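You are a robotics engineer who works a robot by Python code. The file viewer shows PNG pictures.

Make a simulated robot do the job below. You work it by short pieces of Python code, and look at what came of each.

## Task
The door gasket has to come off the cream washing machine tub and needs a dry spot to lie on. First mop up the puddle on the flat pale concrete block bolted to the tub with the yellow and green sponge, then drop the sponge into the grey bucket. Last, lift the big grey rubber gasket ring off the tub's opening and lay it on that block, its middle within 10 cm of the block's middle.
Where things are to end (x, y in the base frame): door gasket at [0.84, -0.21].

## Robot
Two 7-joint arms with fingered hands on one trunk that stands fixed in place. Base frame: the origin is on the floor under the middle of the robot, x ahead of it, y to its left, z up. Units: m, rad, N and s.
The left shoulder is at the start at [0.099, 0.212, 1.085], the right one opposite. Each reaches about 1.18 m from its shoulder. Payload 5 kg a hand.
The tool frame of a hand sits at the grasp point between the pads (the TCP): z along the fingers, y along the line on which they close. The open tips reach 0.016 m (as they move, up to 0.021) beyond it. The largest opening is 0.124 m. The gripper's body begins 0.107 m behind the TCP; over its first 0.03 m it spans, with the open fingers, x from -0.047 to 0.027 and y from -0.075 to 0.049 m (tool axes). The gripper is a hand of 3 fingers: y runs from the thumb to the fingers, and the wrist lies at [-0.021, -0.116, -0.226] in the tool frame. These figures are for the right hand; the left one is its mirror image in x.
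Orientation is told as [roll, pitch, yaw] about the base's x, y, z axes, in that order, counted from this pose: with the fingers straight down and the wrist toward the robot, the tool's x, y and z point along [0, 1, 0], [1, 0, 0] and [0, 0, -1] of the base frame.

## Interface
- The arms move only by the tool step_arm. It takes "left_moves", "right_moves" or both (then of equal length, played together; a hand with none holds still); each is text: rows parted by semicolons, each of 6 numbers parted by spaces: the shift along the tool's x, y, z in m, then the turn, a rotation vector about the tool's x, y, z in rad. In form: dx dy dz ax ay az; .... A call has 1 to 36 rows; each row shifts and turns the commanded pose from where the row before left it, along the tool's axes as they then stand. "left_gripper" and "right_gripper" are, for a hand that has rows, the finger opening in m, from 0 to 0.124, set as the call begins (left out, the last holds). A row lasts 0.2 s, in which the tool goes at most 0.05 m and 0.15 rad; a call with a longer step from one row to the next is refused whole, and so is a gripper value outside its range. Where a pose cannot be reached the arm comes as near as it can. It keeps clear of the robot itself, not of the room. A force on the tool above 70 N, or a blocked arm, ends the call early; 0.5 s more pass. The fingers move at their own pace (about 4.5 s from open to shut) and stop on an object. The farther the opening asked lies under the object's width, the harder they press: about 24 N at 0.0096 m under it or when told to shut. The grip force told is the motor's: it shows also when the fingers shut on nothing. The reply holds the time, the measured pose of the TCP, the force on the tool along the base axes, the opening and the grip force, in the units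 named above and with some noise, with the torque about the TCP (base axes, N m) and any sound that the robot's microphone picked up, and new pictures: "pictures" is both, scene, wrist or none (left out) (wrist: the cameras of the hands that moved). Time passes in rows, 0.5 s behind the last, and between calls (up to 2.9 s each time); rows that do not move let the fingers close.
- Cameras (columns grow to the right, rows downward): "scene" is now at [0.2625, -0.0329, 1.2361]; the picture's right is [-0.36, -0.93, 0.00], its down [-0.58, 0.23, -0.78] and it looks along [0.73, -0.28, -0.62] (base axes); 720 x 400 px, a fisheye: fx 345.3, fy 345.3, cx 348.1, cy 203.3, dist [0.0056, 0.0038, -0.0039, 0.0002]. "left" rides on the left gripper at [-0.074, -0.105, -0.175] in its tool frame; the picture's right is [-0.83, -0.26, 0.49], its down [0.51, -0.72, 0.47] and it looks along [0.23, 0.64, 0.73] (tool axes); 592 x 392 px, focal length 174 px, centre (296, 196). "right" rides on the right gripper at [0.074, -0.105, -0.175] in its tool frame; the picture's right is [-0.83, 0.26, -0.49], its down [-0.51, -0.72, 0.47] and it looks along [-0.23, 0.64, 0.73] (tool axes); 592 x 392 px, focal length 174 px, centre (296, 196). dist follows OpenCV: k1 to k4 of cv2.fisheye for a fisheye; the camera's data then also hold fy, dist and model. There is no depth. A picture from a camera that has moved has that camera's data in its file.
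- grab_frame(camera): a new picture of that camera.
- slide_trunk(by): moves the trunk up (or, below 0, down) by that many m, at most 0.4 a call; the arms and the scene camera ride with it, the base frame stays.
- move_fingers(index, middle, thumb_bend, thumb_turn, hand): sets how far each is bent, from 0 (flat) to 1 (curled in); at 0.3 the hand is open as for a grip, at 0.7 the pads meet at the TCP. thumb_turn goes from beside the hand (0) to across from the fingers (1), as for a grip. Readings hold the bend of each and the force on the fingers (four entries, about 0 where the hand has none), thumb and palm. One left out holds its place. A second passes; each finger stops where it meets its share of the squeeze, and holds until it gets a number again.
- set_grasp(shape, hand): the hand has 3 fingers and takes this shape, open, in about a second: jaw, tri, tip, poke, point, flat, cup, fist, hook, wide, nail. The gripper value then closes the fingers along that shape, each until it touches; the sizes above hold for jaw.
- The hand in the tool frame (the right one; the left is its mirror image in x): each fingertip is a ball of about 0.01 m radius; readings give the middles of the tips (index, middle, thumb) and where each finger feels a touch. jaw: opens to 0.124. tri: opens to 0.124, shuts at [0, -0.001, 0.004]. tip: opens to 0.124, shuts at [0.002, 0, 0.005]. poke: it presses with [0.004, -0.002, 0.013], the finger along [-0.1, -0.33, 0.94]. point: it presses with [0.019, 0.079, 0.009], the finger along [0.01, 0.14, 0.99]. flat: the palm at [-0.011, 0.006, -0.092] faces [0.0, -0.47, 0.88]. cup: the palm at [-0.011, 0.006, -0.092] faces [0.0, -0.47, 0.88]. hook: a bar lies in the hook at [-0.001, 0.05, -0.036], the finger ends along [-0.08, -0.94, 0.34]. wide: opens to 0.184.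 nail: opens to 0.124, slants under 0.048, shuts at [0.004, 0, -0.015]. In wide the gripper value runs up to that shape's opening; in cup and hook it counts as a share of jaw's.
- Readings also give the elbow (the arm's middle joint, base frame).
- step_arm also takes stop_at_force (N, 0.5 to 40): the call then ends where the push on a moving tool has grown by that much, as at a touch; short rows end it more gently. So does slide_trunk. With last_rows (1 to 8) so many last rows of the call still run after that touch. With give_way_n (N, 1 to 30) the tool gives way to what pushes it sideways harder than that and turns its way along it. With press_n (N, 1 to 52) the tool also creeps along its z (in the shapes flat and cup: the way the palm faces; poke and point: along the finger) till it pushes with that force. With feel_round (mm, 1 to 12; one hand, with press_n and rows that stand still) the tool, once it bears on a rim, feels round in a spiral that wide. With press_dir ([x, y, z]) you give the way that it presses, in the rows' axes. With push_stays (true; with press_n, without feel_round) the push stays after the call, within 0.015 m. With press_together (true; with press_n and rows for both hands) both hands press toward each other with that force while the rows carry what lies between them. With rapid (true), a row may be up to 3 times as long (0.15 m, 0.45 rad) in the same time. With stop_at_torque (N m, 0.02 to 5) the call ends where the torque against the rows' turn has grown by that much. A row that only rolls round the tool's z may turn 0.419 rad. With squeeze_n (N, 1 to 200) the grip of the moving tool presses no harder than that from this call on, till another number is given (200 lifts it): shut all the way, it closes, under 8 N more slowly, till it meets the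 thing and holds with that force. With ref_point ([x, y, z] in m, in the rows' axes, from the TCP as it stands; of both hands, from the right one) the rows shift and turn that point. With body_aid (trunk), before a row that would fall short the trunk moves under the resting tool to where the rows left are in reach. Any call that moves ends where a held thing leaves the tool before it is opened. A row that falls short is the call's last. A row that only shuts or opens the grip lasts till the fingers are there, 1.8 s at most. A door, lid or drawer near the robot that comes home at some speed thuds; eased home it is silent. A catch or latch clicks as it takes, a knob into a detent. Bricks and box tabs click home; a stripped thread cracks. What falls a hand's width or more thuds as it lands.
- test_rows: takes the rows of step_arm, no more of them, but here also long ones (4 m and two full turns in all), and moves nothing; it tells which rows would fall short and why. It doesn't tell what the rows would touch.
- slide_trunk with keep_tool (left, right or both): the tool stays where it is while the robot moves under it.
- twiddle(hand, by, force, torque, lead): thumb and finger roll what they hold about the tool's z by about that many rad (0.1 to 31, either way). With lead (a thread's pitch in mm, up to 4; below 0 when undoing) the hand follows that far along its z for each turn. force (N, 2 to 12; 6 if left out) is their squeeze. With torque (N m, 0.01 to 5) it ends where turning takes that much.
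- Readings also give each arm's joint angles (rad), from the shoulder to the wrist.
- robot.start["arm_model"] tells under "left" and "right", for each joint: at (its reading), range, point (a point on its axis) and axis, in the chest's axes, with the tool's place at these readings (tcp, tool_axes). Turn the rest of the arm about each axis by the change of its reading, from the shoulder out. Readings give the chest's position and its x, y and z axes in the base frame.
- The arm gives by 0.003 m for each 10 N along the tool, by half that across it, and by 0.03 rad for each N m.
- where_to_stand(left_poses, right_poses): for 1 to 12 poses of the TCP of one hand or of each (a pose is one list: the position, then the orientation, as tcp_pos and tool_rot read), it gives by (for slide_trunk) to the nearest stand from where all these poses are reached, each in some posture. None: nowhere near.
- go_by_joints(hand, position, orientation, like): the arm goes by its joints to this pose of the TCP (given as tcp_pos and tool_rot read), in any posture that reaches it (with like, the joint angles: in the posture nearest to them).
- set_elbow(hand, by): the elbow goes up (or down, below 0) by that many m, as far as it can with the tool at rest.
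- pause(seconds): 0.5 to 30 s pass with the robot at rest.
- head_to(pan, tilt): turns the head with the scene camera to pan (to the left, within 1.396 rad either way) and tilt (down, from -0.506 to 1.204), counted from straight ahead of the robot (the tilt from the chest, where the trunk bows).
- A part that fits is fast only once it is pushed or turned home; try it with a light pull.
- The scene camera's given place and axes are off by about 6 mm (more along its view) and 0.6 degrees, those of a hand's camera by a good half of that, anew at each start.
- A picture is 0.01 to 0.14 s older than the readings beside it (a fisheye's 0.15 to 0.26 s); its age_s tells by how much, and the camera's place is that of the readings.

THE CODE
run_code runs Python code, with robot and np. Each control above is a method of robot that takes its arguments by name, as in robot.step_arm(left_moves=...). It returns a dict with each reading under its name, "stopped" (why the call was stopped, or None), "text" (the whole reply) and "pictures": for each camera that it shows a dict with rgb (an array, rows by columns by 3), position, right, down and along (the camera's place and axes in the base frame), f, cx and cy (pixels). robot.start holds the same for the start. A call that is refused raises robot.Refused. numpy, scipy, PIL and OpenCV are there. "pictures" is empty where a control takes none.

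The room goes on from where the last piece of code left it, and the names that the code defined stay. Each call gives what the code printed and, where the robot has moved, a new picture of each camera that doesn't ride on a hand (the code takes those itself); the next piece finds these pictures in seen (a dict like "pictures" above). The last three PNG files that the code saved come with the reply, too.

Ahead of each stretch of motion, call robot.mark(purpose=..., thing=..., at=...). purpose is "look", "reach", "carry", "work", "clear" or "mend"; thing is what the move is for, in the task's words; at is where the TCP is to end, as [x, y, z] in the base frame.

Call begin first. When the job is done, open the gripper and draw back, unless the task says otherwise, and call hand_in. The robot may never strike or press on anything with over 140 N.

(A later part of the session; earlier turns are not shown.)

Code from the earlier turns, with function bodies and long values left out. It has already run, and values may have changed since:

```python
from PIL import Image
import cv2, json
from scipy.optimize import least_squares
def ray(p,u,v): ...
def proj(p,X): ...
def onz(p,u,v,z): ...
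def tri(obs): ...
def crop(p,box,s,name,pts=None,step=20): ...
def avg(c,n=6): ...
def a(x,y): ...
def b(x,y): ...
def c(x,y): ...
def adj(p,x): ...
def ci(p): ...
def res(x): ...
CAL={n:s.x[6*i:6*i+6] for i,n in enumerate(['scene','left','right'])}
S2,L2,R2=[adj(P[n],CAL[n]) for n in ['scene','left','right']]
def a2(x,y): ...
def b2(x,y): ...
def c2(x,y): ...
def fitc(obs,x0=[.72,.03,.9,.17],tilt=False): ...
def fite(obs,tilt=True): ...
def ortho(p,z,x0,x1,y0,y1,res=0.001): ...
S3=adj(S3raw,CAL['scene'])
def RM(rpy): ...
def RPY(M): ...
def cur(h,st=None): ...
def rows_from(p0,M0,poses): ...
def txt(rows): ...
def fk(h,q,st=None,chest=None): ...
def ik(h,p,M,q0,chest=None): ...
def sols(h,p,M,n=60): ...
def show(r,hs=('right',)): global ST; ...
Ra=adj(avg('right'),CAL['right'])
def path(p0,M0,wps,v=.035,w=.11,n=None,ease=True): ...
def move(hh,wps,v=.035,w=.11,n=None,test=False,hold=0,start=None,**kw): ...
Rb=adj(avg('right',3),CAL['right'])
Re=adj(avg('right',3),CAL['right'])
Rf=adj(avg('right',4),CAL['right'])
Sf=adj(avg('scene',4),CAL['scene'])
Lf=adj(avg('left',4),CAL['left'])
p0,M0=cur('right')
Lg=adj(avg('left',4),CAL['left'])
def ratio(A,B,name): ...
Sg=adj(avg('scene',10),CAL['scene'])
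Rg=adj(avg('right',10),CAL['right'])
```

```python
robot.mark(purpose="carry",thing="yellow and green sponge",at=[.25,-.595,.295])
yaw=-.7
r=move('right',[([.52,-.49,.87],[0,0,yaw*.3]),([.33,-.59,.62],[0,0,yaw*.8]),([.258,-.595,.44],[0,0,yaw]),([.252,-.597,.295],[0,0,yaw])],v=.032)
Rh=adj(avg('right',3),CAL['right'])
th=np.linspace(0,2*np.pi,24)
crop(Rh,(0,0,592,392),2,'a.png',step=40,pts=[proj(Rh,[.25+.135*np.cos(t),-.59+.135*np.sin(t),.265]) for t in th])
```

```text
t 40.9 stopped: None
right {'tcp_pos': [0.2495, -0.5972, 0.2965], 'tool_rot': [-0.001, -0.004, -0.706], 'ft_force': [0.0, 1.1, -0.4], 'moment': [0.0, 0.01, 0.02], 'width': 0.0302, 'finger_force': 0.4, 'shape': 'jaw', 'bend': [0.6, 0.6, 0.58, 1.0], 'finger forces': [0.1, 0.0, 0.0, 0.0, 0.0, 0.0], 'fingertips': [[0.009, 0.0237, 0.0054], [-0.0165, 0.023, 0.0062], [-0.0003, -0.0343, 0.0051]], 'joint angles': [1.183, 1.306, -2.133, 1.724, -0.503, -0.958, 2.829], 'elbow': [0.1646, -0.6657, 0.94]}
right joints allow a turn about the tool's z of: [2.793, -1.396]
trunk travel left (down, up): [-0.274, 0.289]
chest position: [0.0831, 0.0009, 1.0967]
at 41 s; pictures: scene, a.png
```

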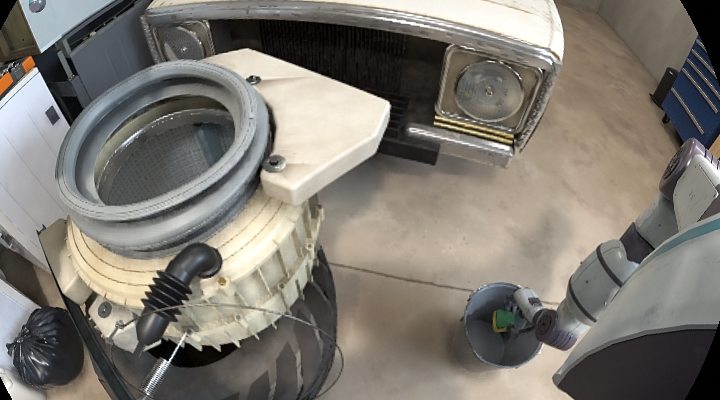

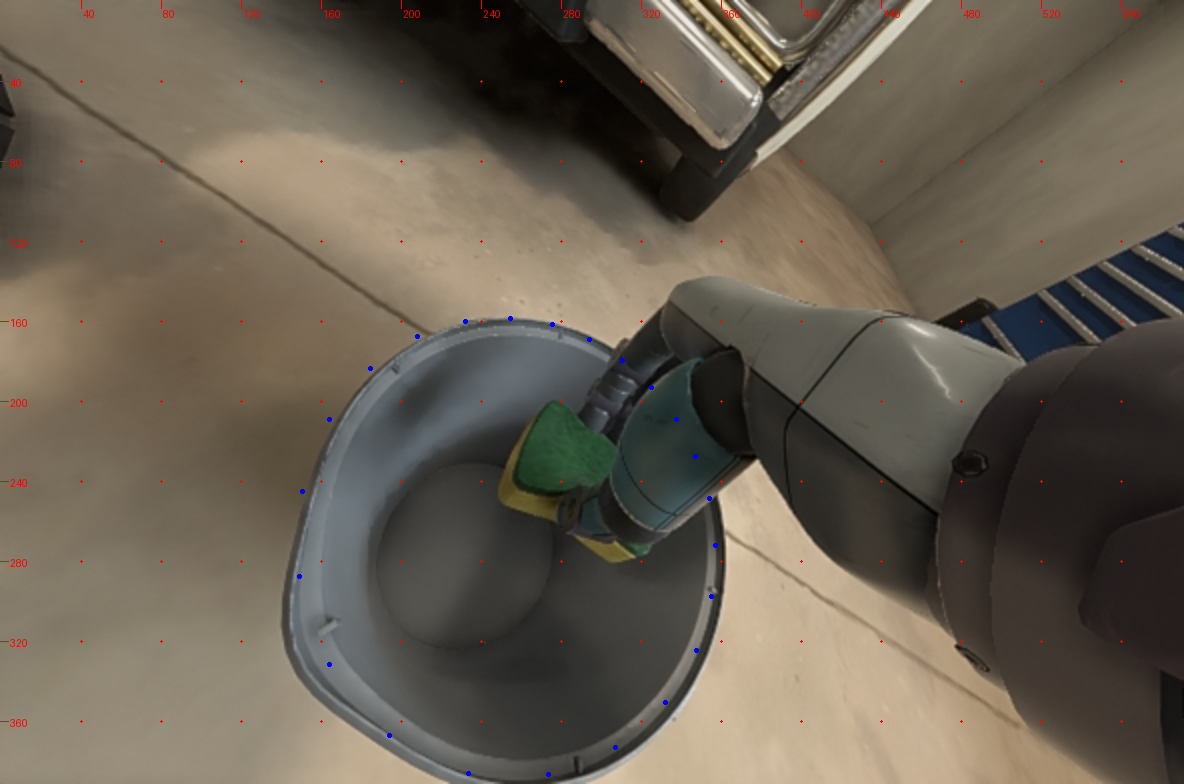

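```python
robot.mark(purpose="clear",thing="yellow and green sponge",at=[.25,-.597,.296])
r=robot.step_arm(right_moves=";".join(["0 0 0 0 0 0"]*8),right_gripper=0.09)
show(r)
Ri=adj(avg('right',3),CAL['right']); Si=adj(avg('scene',8),CAL['scene']); Li=adj(avg('left',8),CAL['left'])
crop(Ri,(0,0,592,392),2,'a.png',step=40)
crop(Re,(0,0,330,300),4,'b.png')
crop(Rb,(0,60,300,392),4,'c.png')
```

```text
t 43.2 stopped: None
right {'tcp_pos': [0.2497, -0.5975, 0.2968], 'tool_rot': [-0.003, -0.004, -0.706], 'ft_force': [0.4, 0.8, 0.7], 'mean force': [0.11, -0.13, -0.15], 'moment': [0.0, 0.02, -0.01], 'width': 0.088, 'finger_force': 0.1, 'shape': 'jaw', 'bend': [0.41, 0.41, 0.43, 0.99], 'finger forces': [0.0, 0.0, 0.0, 0.1, 0.1, 0.0], 'fingertips': [[0.0093, 0.0548, 0.0054], [-0.0165, 0.0553, 0.0053], [0.0002, -0.0555, 0.0021]], 'joint angles': [1.185, 1.307, -2.133, 1.726, -0.503, -0.96, 2.829], 'elbow': [0.1646, -0.6657, 0.94]}
right joints allow a turn about the tool's z of: [2.793, -1.396]
trunk travel left (down, up): [-0.274, 0.289]
chest position: [0.0833, 0.0008, 1.0967]
heard: thud
at 43 s; pictures: scene, a.png, b.png, c.png
```

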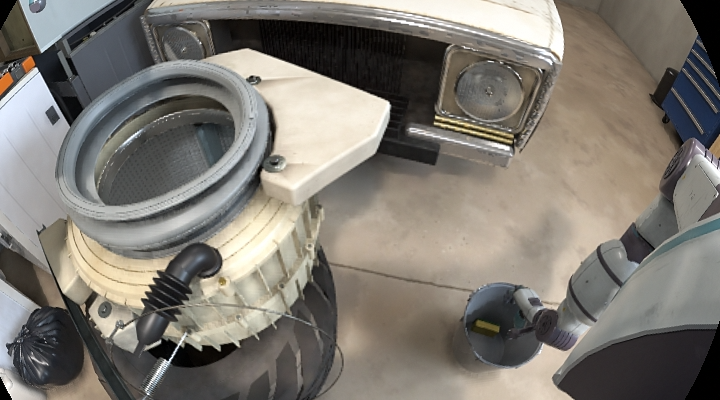

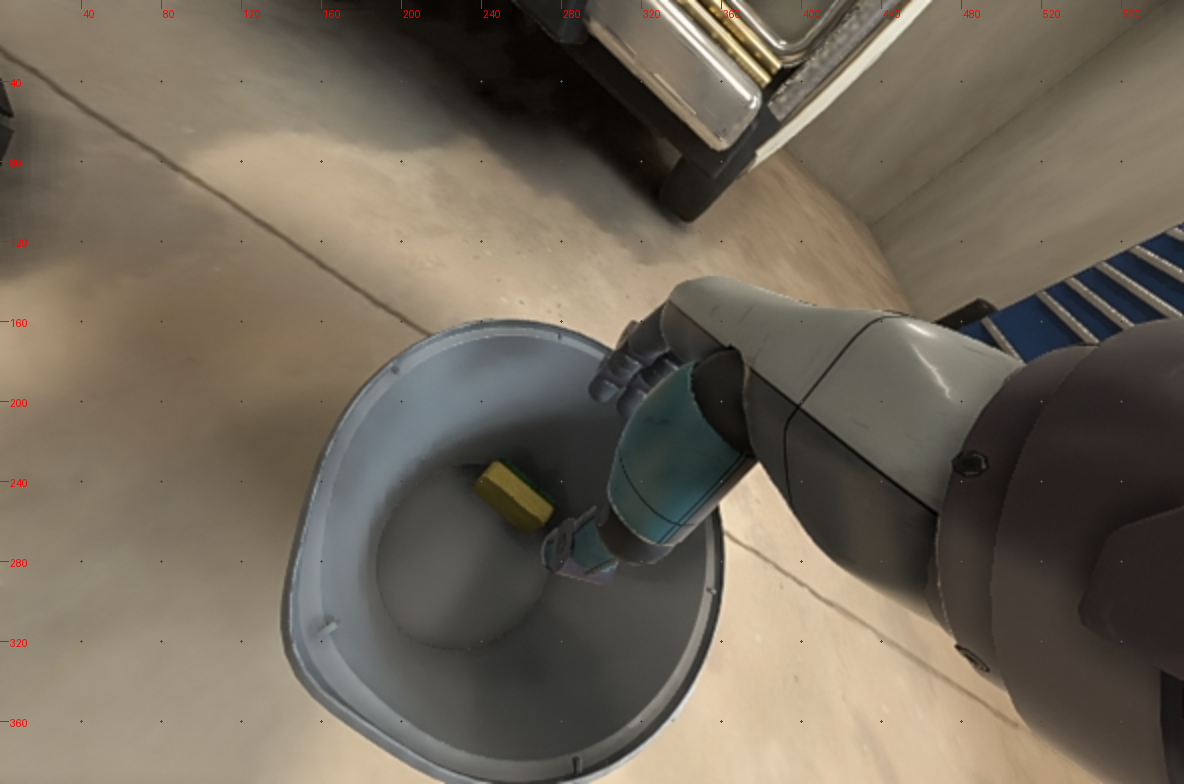

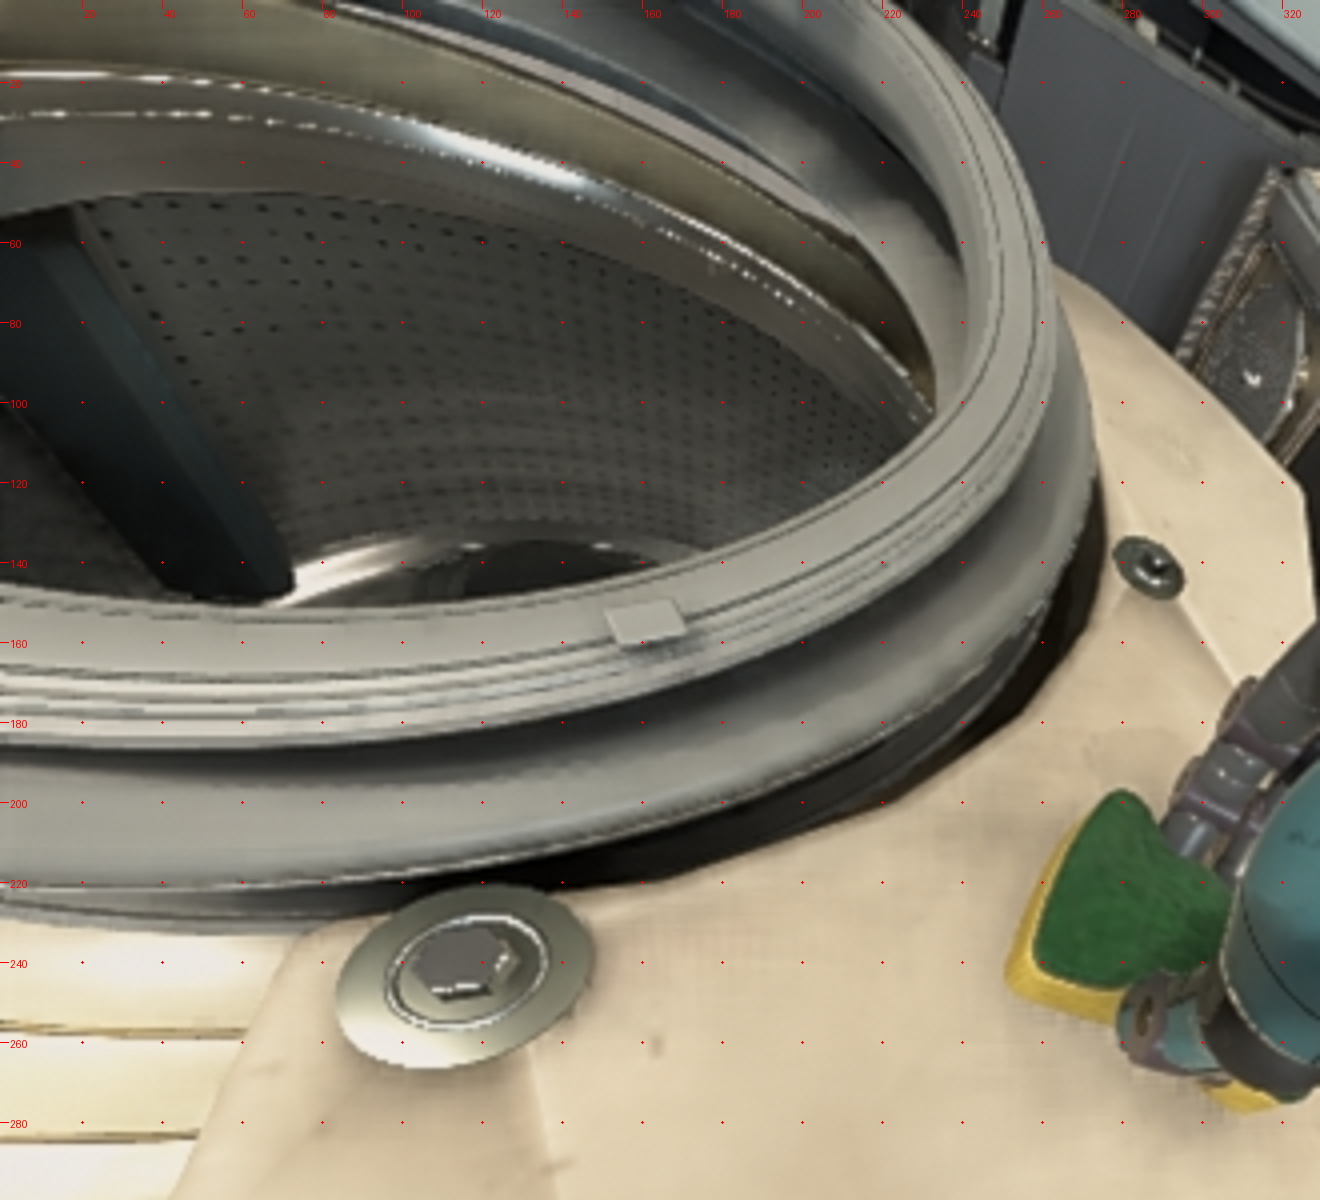

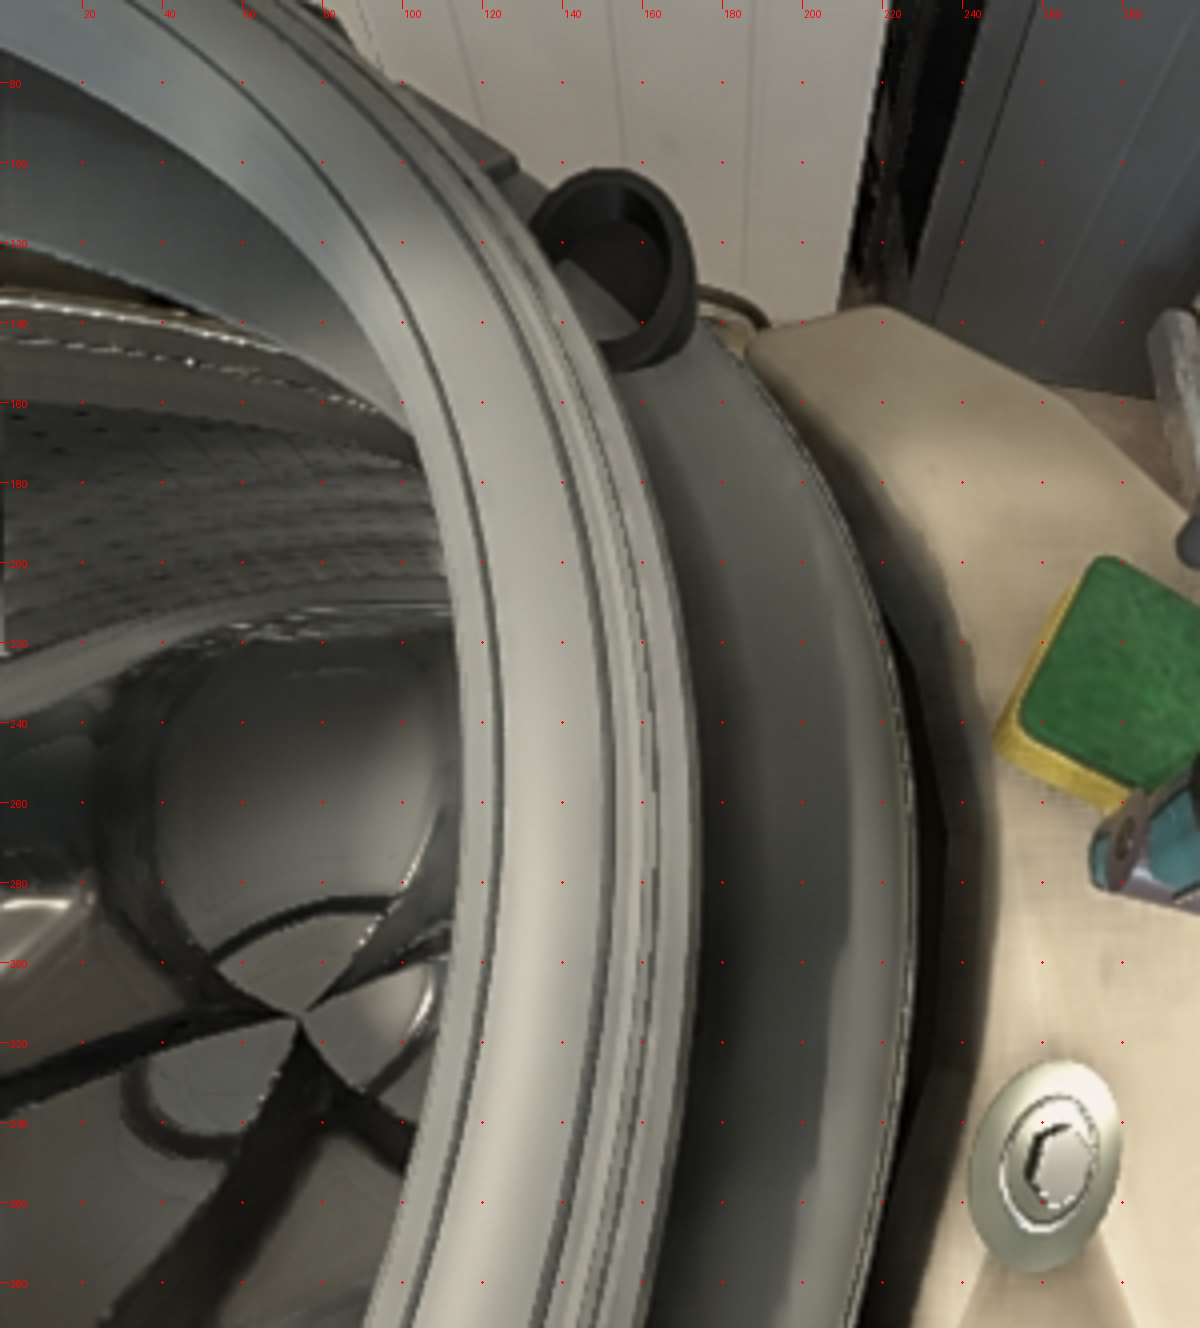

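```python
crop(Rg,(0,0,280,200),5,'a.png')
crop(Ra,(0,90,230,392),4,'b.png')
crop(Rf,(0,0,280,300),4,'c.png')
```

```text
at 43 s; pictures: a.png, b.png, c.png
```

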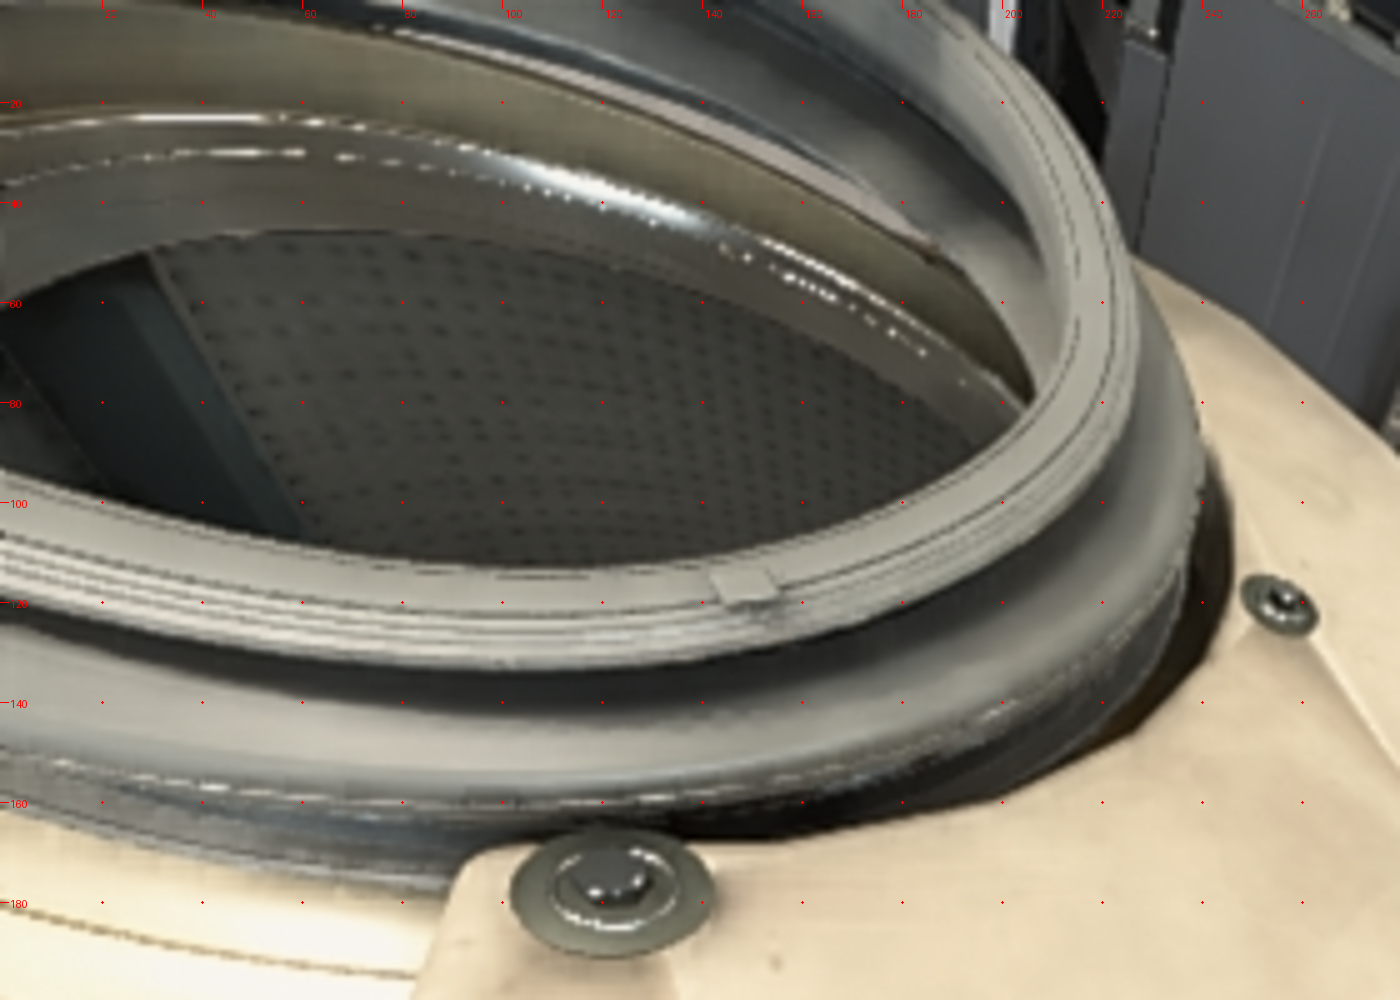

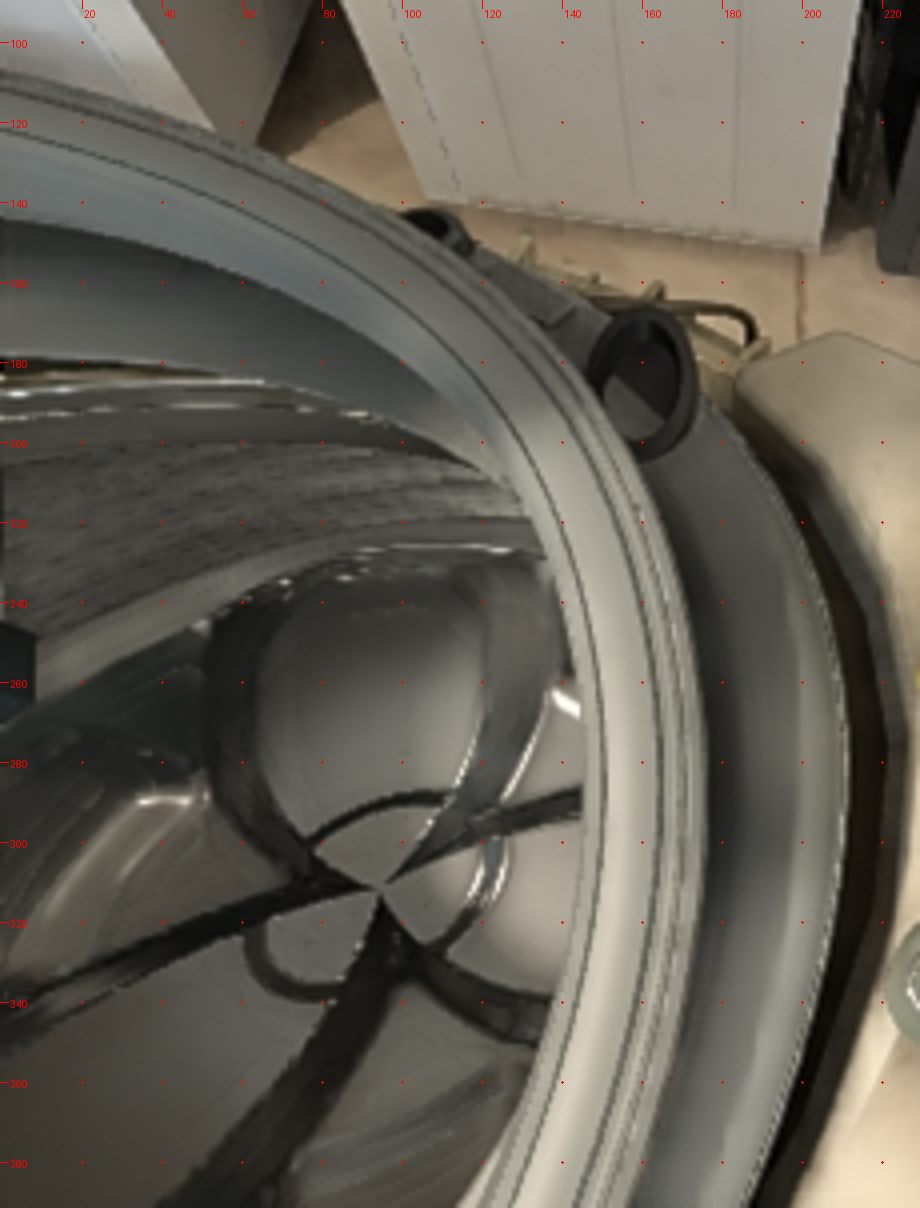

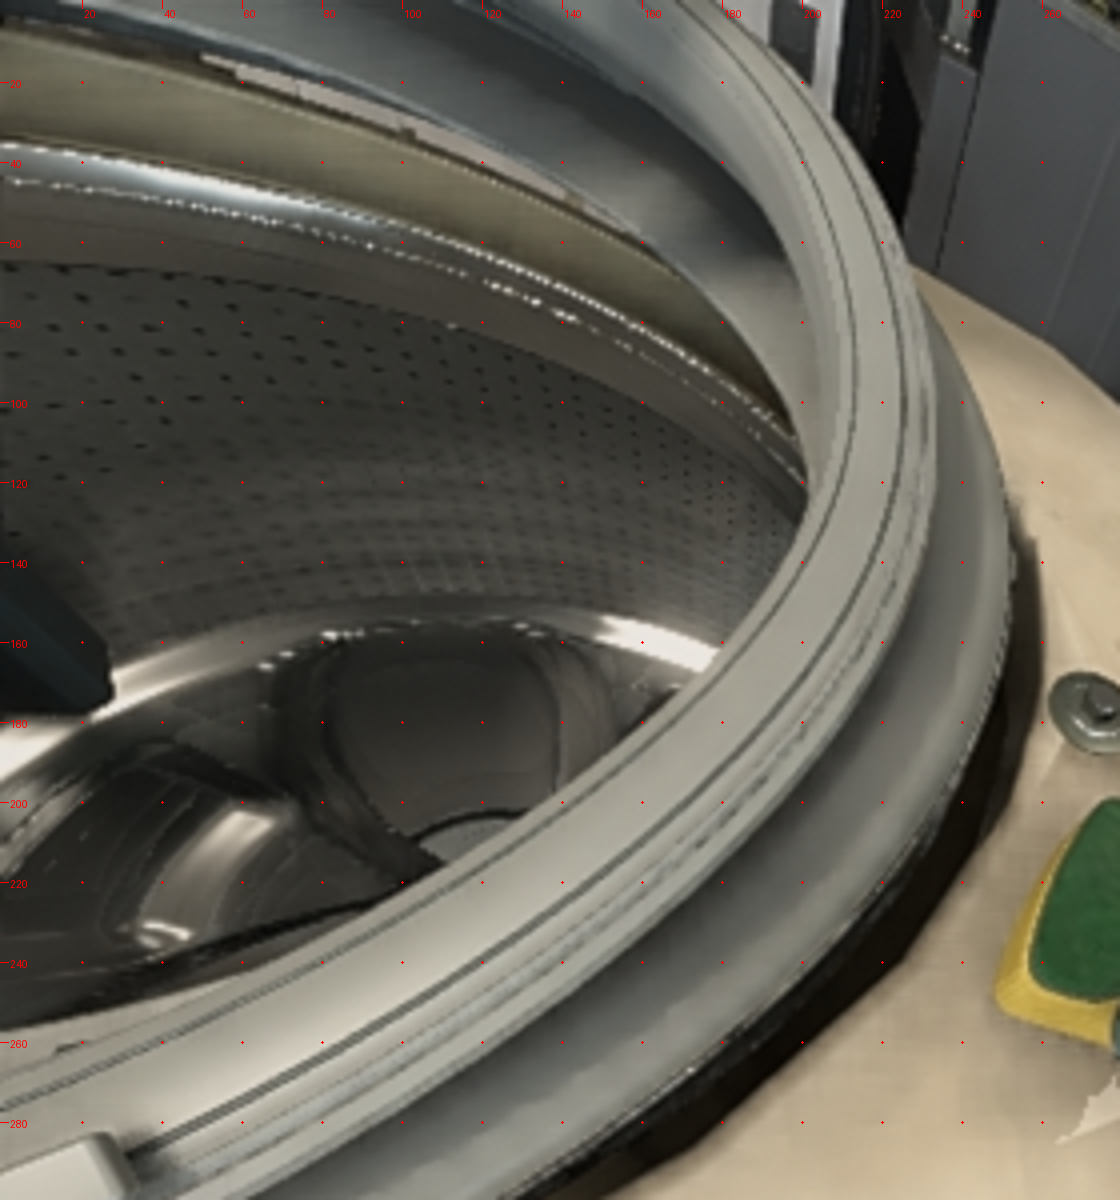

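```python
def mk(p,x0,y0,s,pts): return [(p,x0+x/s-.5,y0+y/s-.5) for x,y in pts]
groove=mk(Rb,0,60,4,[(400,160),(500,320),(560,480),(600,650),(612,800),(605,950),(580,1130),(535,1320)])+\
 mk(Re,0,0,4,[(0,665),(250,683),(500,655),(750,598),(900,515),(1000,400),(1027,290),(1000,170)])+\
 mk(Rg,0,0,5,[(0,535),(250,597),(500,618),(800,583),(950,522),(1060,440),(1113,330),(1085,200)])+\
 mk(Ra,0,90,4,[(0,95),(200,148),(400,255),(550,400),(630,570),(660,780),(640,980),(570,1190)])+\
 mk(Rf,0,0,4,[(150,1147),(400,995),(600,848),(780,690),(870,540),(902,400),(870,235),(780,90)])
print(fitc(groove,[.78,.03,.91,.17],tilt=True))
gx=fitc(groove,[.78,.03,.91,.17],tilt=True)[0]
def circ(x,dr=0,dz=0,n=36):
    nn=np.array([x[4],x[5],1.]); nn/=np.linalg.norm(nn); e1=np.cross([0,1,0],nn); e1/=np.linalg.norm(e1); e2=np.cross(nn,e1)
    t=np.linspace(0,2*np.pi,n,endpoint=False)[:,None]
    return x[:3]+dz*nn+(x[3]+dr)*(np.cos(t)*e1+np.sin(t)*e2)
crop(S2,(90,110,350,340),5,'a.png',pts=proj(S2,circ(gx)),step=100)
crop(L2,(280,165,510,380),5,'b.png',pts=proj(L2,circ(gx)),step=100)
crop(R2,(0,15,230,200),5,'c.png',pts=proj(R2,circ(gx)),step=100)
print(tri(mk(Rg,0,0,5,[(770,570)])+mk(Re,0,0,4,[(675,600)])+mk(Rf,0,0,4,[(100,1133)])))
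```

```text
(array([ 0.7584,  0.0455,  0.9183,  0.1855, -0.1049, -0.0981]), array([-0. , -1.3, -2.5, -2.3, -1.9, -1.4, -0.6,  0. , -1.6,  2.2,  1.7,
        2.2,  0.1, -0.8,  0.4,  0.6, -5.3,  0.6,  2.7,  1. , -1.7, -0.9,
        2.5,  1.3, -3.7,  2.7,  4.5,  3.4,  0.4, -0.1,  1.1,  0.9,  1.8,
       -0.2, -2. , -0.8, -0.8,  0.4,  0.6, -3.3]))
(array([ 0.6951, -0.1285,  0.9006]), [[-1.2, -0.0], [0.2, -1.1], [3.7, 0.8]])
at 43 s; pictures: a.png, b.png, c.png
```

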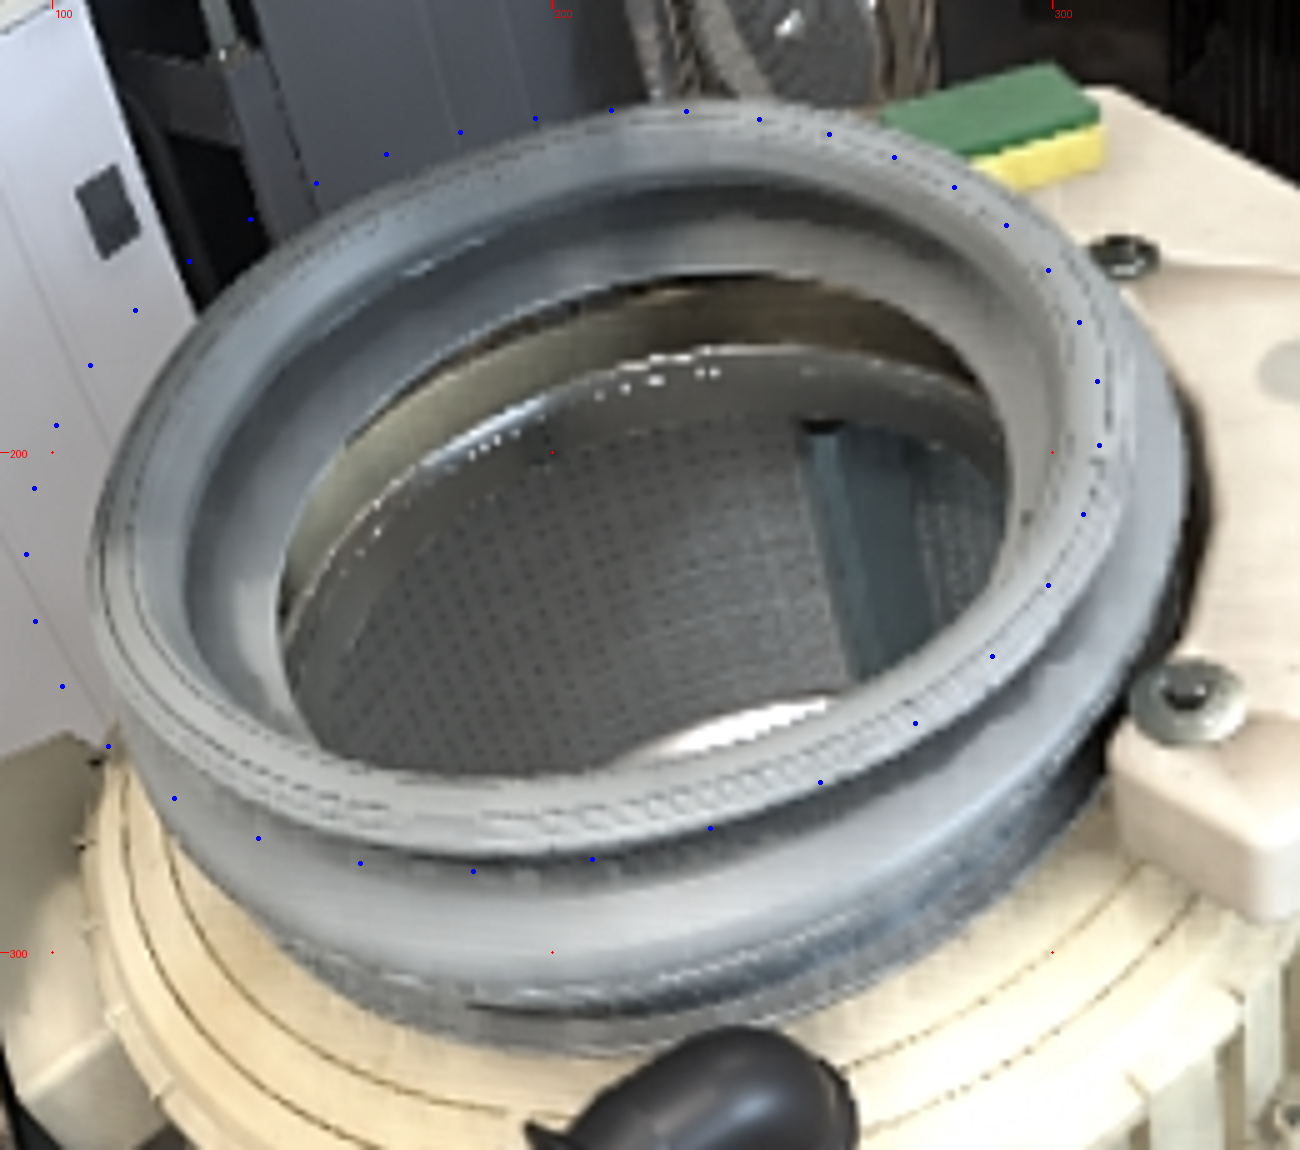

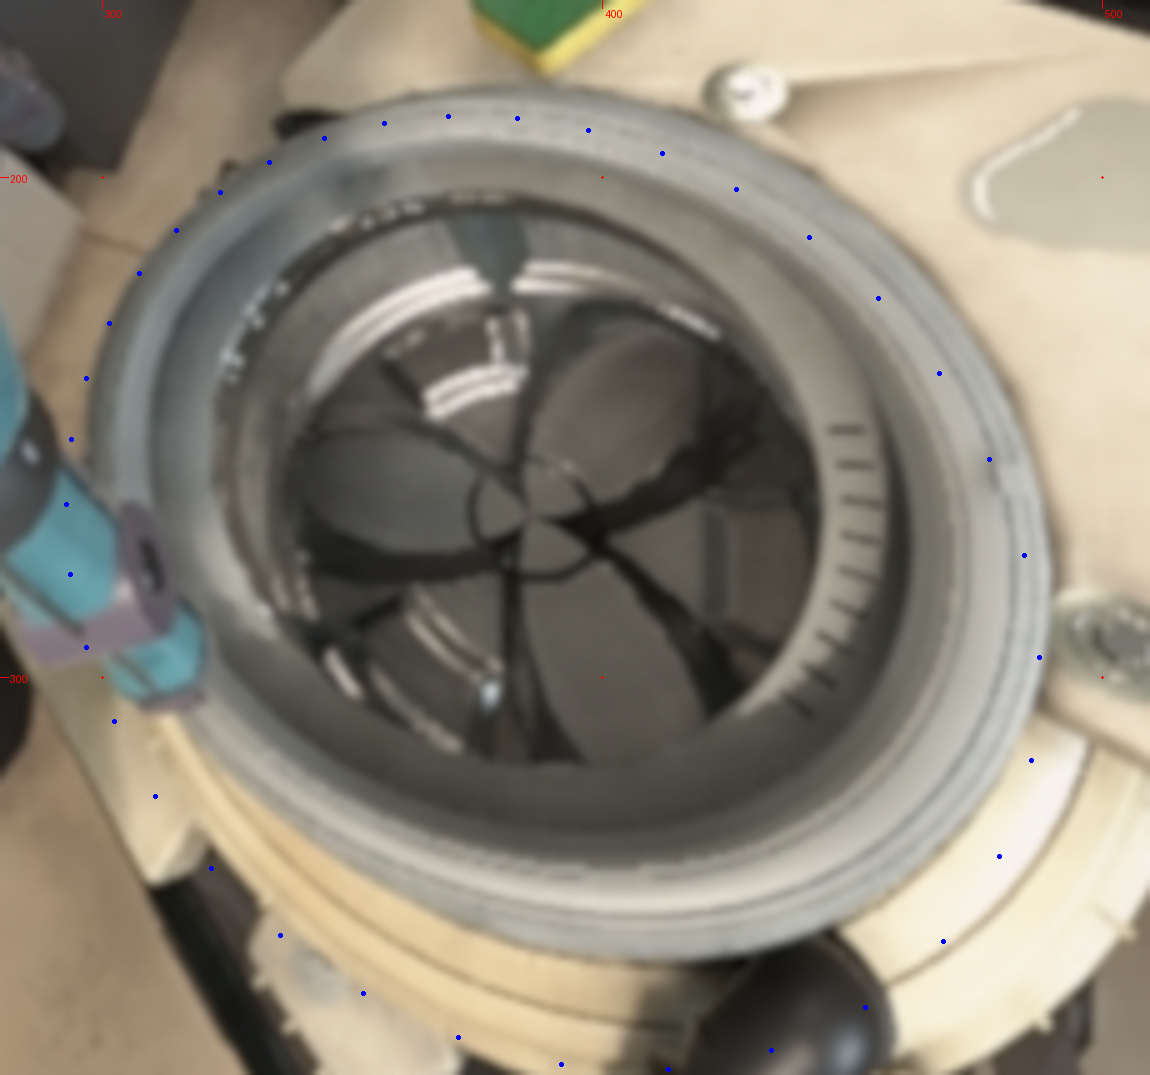

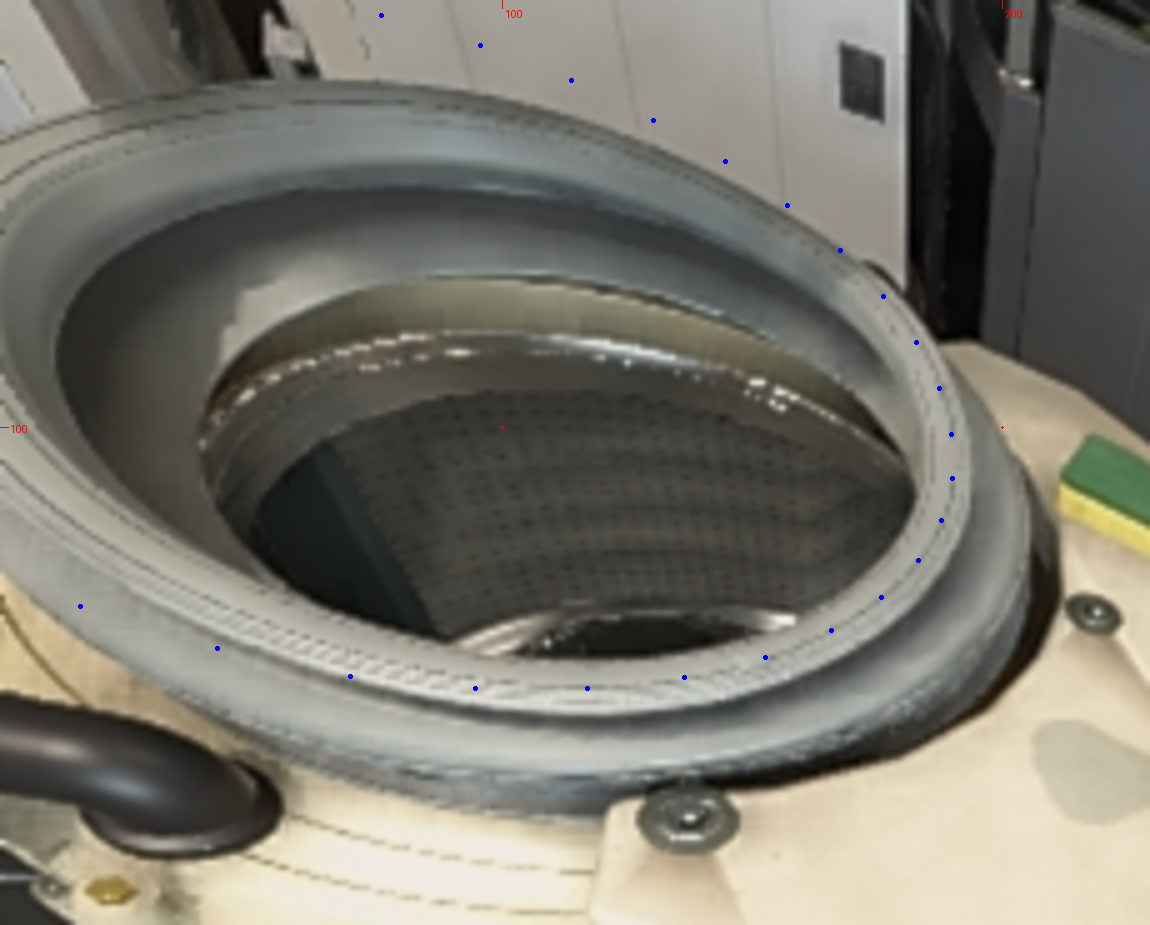

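```python
g2=[a2(*q) for q in [(103,580),(135,440),(215,312),(330,222),(500,145),(700,113),(860,135),(1000,205),(1108,400),(1060,570),(900,700),(700,785),(500,820),(330,800),(200,745),(125,665)]]+\
 [b2(*q) for q in [(1012,600),(985,735),(850,868),(660,913),(480,885),(300,790),(960,370),(800,205),(500,112),(110,420),(150,280),(260,172)]]+\
 [c2(*q) for q in [(0,184),(150,122),(340,101),(520,115),(700,175),(30,488),(150,568),(350,650),(560,690),(800,640),(950,460)]]
print(fitc(groove+g2,[.78,.03,.91,.17],tilt=True))
def curve(x,t):
    rr=x[3]+x[4]*np.cos(2*t)+x[5]*np.sin(2*t)
    z=x[2]+x[6]*np.cos(t)+x[7]*np.sin(t)+x[8]*np.cos(2*t)+x[9]*np.sin(2*t)
    return np.c_[x[0]+rr*np.cos(t),x[1]+rr*np.sin(t),z]
T=np.linspace(0,2*np.pi,2000)
def fitg(obs,x0=[.77,.03,.91,.17,0,0,.02,0,0,0]):
    def f(x):
        C=curve(x,T); D=np.gradient(C,axis=0); r=[]
        for p,u,v in obs:
            o,d=ray(p,u,v); w=C-o; e=w-np.outer(w@d,d); i=np.argmin((e**2).sum(1)); n=np.cross(d,D[i]); r.append(e[i]@n/np.linalg.norm(n))
        return np.array(r)*1000
    s=least_squares(f,x0,loss='soft_l1',diff_step=None); return s.x,s.fun.round(1)
G,e=fitg(groove+g2); print(G.round(4),e)
print(np.c_[np.arange(0,360,15),curve(G,np.radians(np.arange(0,360,15)))].round(3))
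t=np.linspace(0,2*np.pi,36,endpoint=False)
crop(S2,(90,110,350,340),5,'a.png',pts=proj(S2,curve(G,t)),step=100)
crop(L2,(280,165,510,380),5,'b.png',pts=proj(L2,curve(G,t)),step=100)
crop(R2,(0,15,230,200),5,'c.png',pts=proj(R2,curve(G,t)),step=100)
```

```text
(array([ 0.7721,  0.0343,  0.9027,  0.1725, -0.1716, -0.0149]), array([  0.3,  -2.9,  -5.2,  -5.6,  -5.3,  -4.8,  -3.9,  -3.1,   4.1,
         6.5,   4.5,   3.9,   0.6,  -2.5,  -3.6,  -4.2,  -1.4,   2.7,
         3.7,   1.4,  -1.7,  -2. ,  -0.9,  -3.1,  11.5,  12.6,   8.4,
         3. ,  -2.2,  -3.6,  -2.1,  -1.7,   6.5,   2.7,  -0.8,  -1.3,
        -3.1,  -3.4,  -3.5,  -4.3,  11.8,   8.5,   8.1,   2.3,  -1.8,
        -1.8,  -0.8,   2. ,   7.1,   6.9,  -4.2, -10.6,  -9.7,  -5.5,
         3.1,  10.1,   8.8,   8.5,   2.3,  -4.8,  -8.8,  -8. ,  11.8,
         7.5,  -1.4,   7.8,   9.6,   3.1,  -6.9, -10.7, -11.1,  -5.3,
        -4.4,  -6.3,  -6.9,  -3.6,   3.7,  -1.2,  -5.1]))
[ 0.7786  0.0427  0.8992  0.1781 -0.0062  0.0116  0.0232 -0.0112  0.0031
 -0.0027] [ 2.2  1.8  1.1 -0.2 -0.9 -1.1 -1.3 -1.1 -2.2 -3.5 -1.3 -0.5  1.6  2.4
  1.3  1.4 -0.4 -2.7 -2.4  0.2  2.4  1.2 -2.2 -0.2 -0.7 -1.2  0.3 -0.9
 -1.7 -2.3 -2.4 -0.3 -0.2  2.4  4.2  2.4  1.4 -0.2 -0.1  1.8 -3.1 -2.7
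 -6.4 -4.6 -1.8 -0.1  0.1  0.5  0.4 -2.4  1.8  2.8  1.1  0.8 -1.2 -3.1
  1.8 -0.3 -0.7 -0.4  0.9  5.  -2.  -3.7 -2.2  7.9  3.3  1.8  0.8  2.9
  2.3 -0.3  1.8 -1.   1.3  1.3 -2.3  3.5  1.1]
[[ 0.00e+00  9.51e-01  4.30e-02  9.26e-01]
 [ 1.50e+01  9.51e-01  8.90e-02  9.20e-01]
 [ 3.00e+01  9.39e-01  1.35e-01  9.13e-01]
 [ 4.50e+01  9.13e-01  1.77e-01  9.05e-01]
 [ 6.00e+01  8.74e-01  2.08e-01  8.97e-01]
 [ 7.50e+01  8.28e-01  2.26e-01  8.90e-01]
 [ 9.00e+01  7.79e-01  2.27e-01  8.85e-01]
 [ 1.05e+02  7.33e-01  2.14e-01  8.81e-01]
 [ 1.20e+02  6.93e-01  1.91e-01  8.79e-01]
 [ 1.35e+02  6.61e-01  1.60e-01  8.78e-01]
 [ 1.50e+02  6.36e-01  1.25e-01  8.77e-01]
 [ 1.65e+02  6.17e-01  8.60e-02  8.78e-01]
 [ 1.80e+02  6.07e-01  4.30e-02  8.79e-01]
 [ 1.95e+02  6.06e-01 -4.00e-03  8.81e-01]
 [ 2.10e+02  6.18e-01 -5.00e-02  8.84e-01]
 [ 2.25e+02  6.44e-01 -9.20e-02  8.88e-01]
 [ 2.40e+02  6.83e-01 -1.23e-01  8.93e-01]
 [ 2.55e+02  7.30e-01 -1.40e-01  9.00e-01]
 [ 2.70e+02  7.79e-01 -1.42e-01  9.07e-01]
 [ 2.85e+02  8.25e-01 -1.29e-01  9.15e-01]
 [ 3.00e+02  8.64e-01 -1.06e-01  9.21e-01]
 [ 3.15e+02  8.96e-01 -7.50e-02  9.26e-01]
 [ 3.30e+02  9.21e-01 -4.00e-02  9.29e-01]
 [ 3.45e+02  9.40e-01 -1.00e-03  9.29e-01]]
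at 43 s; pictures: a.png, b.png, c.png
```

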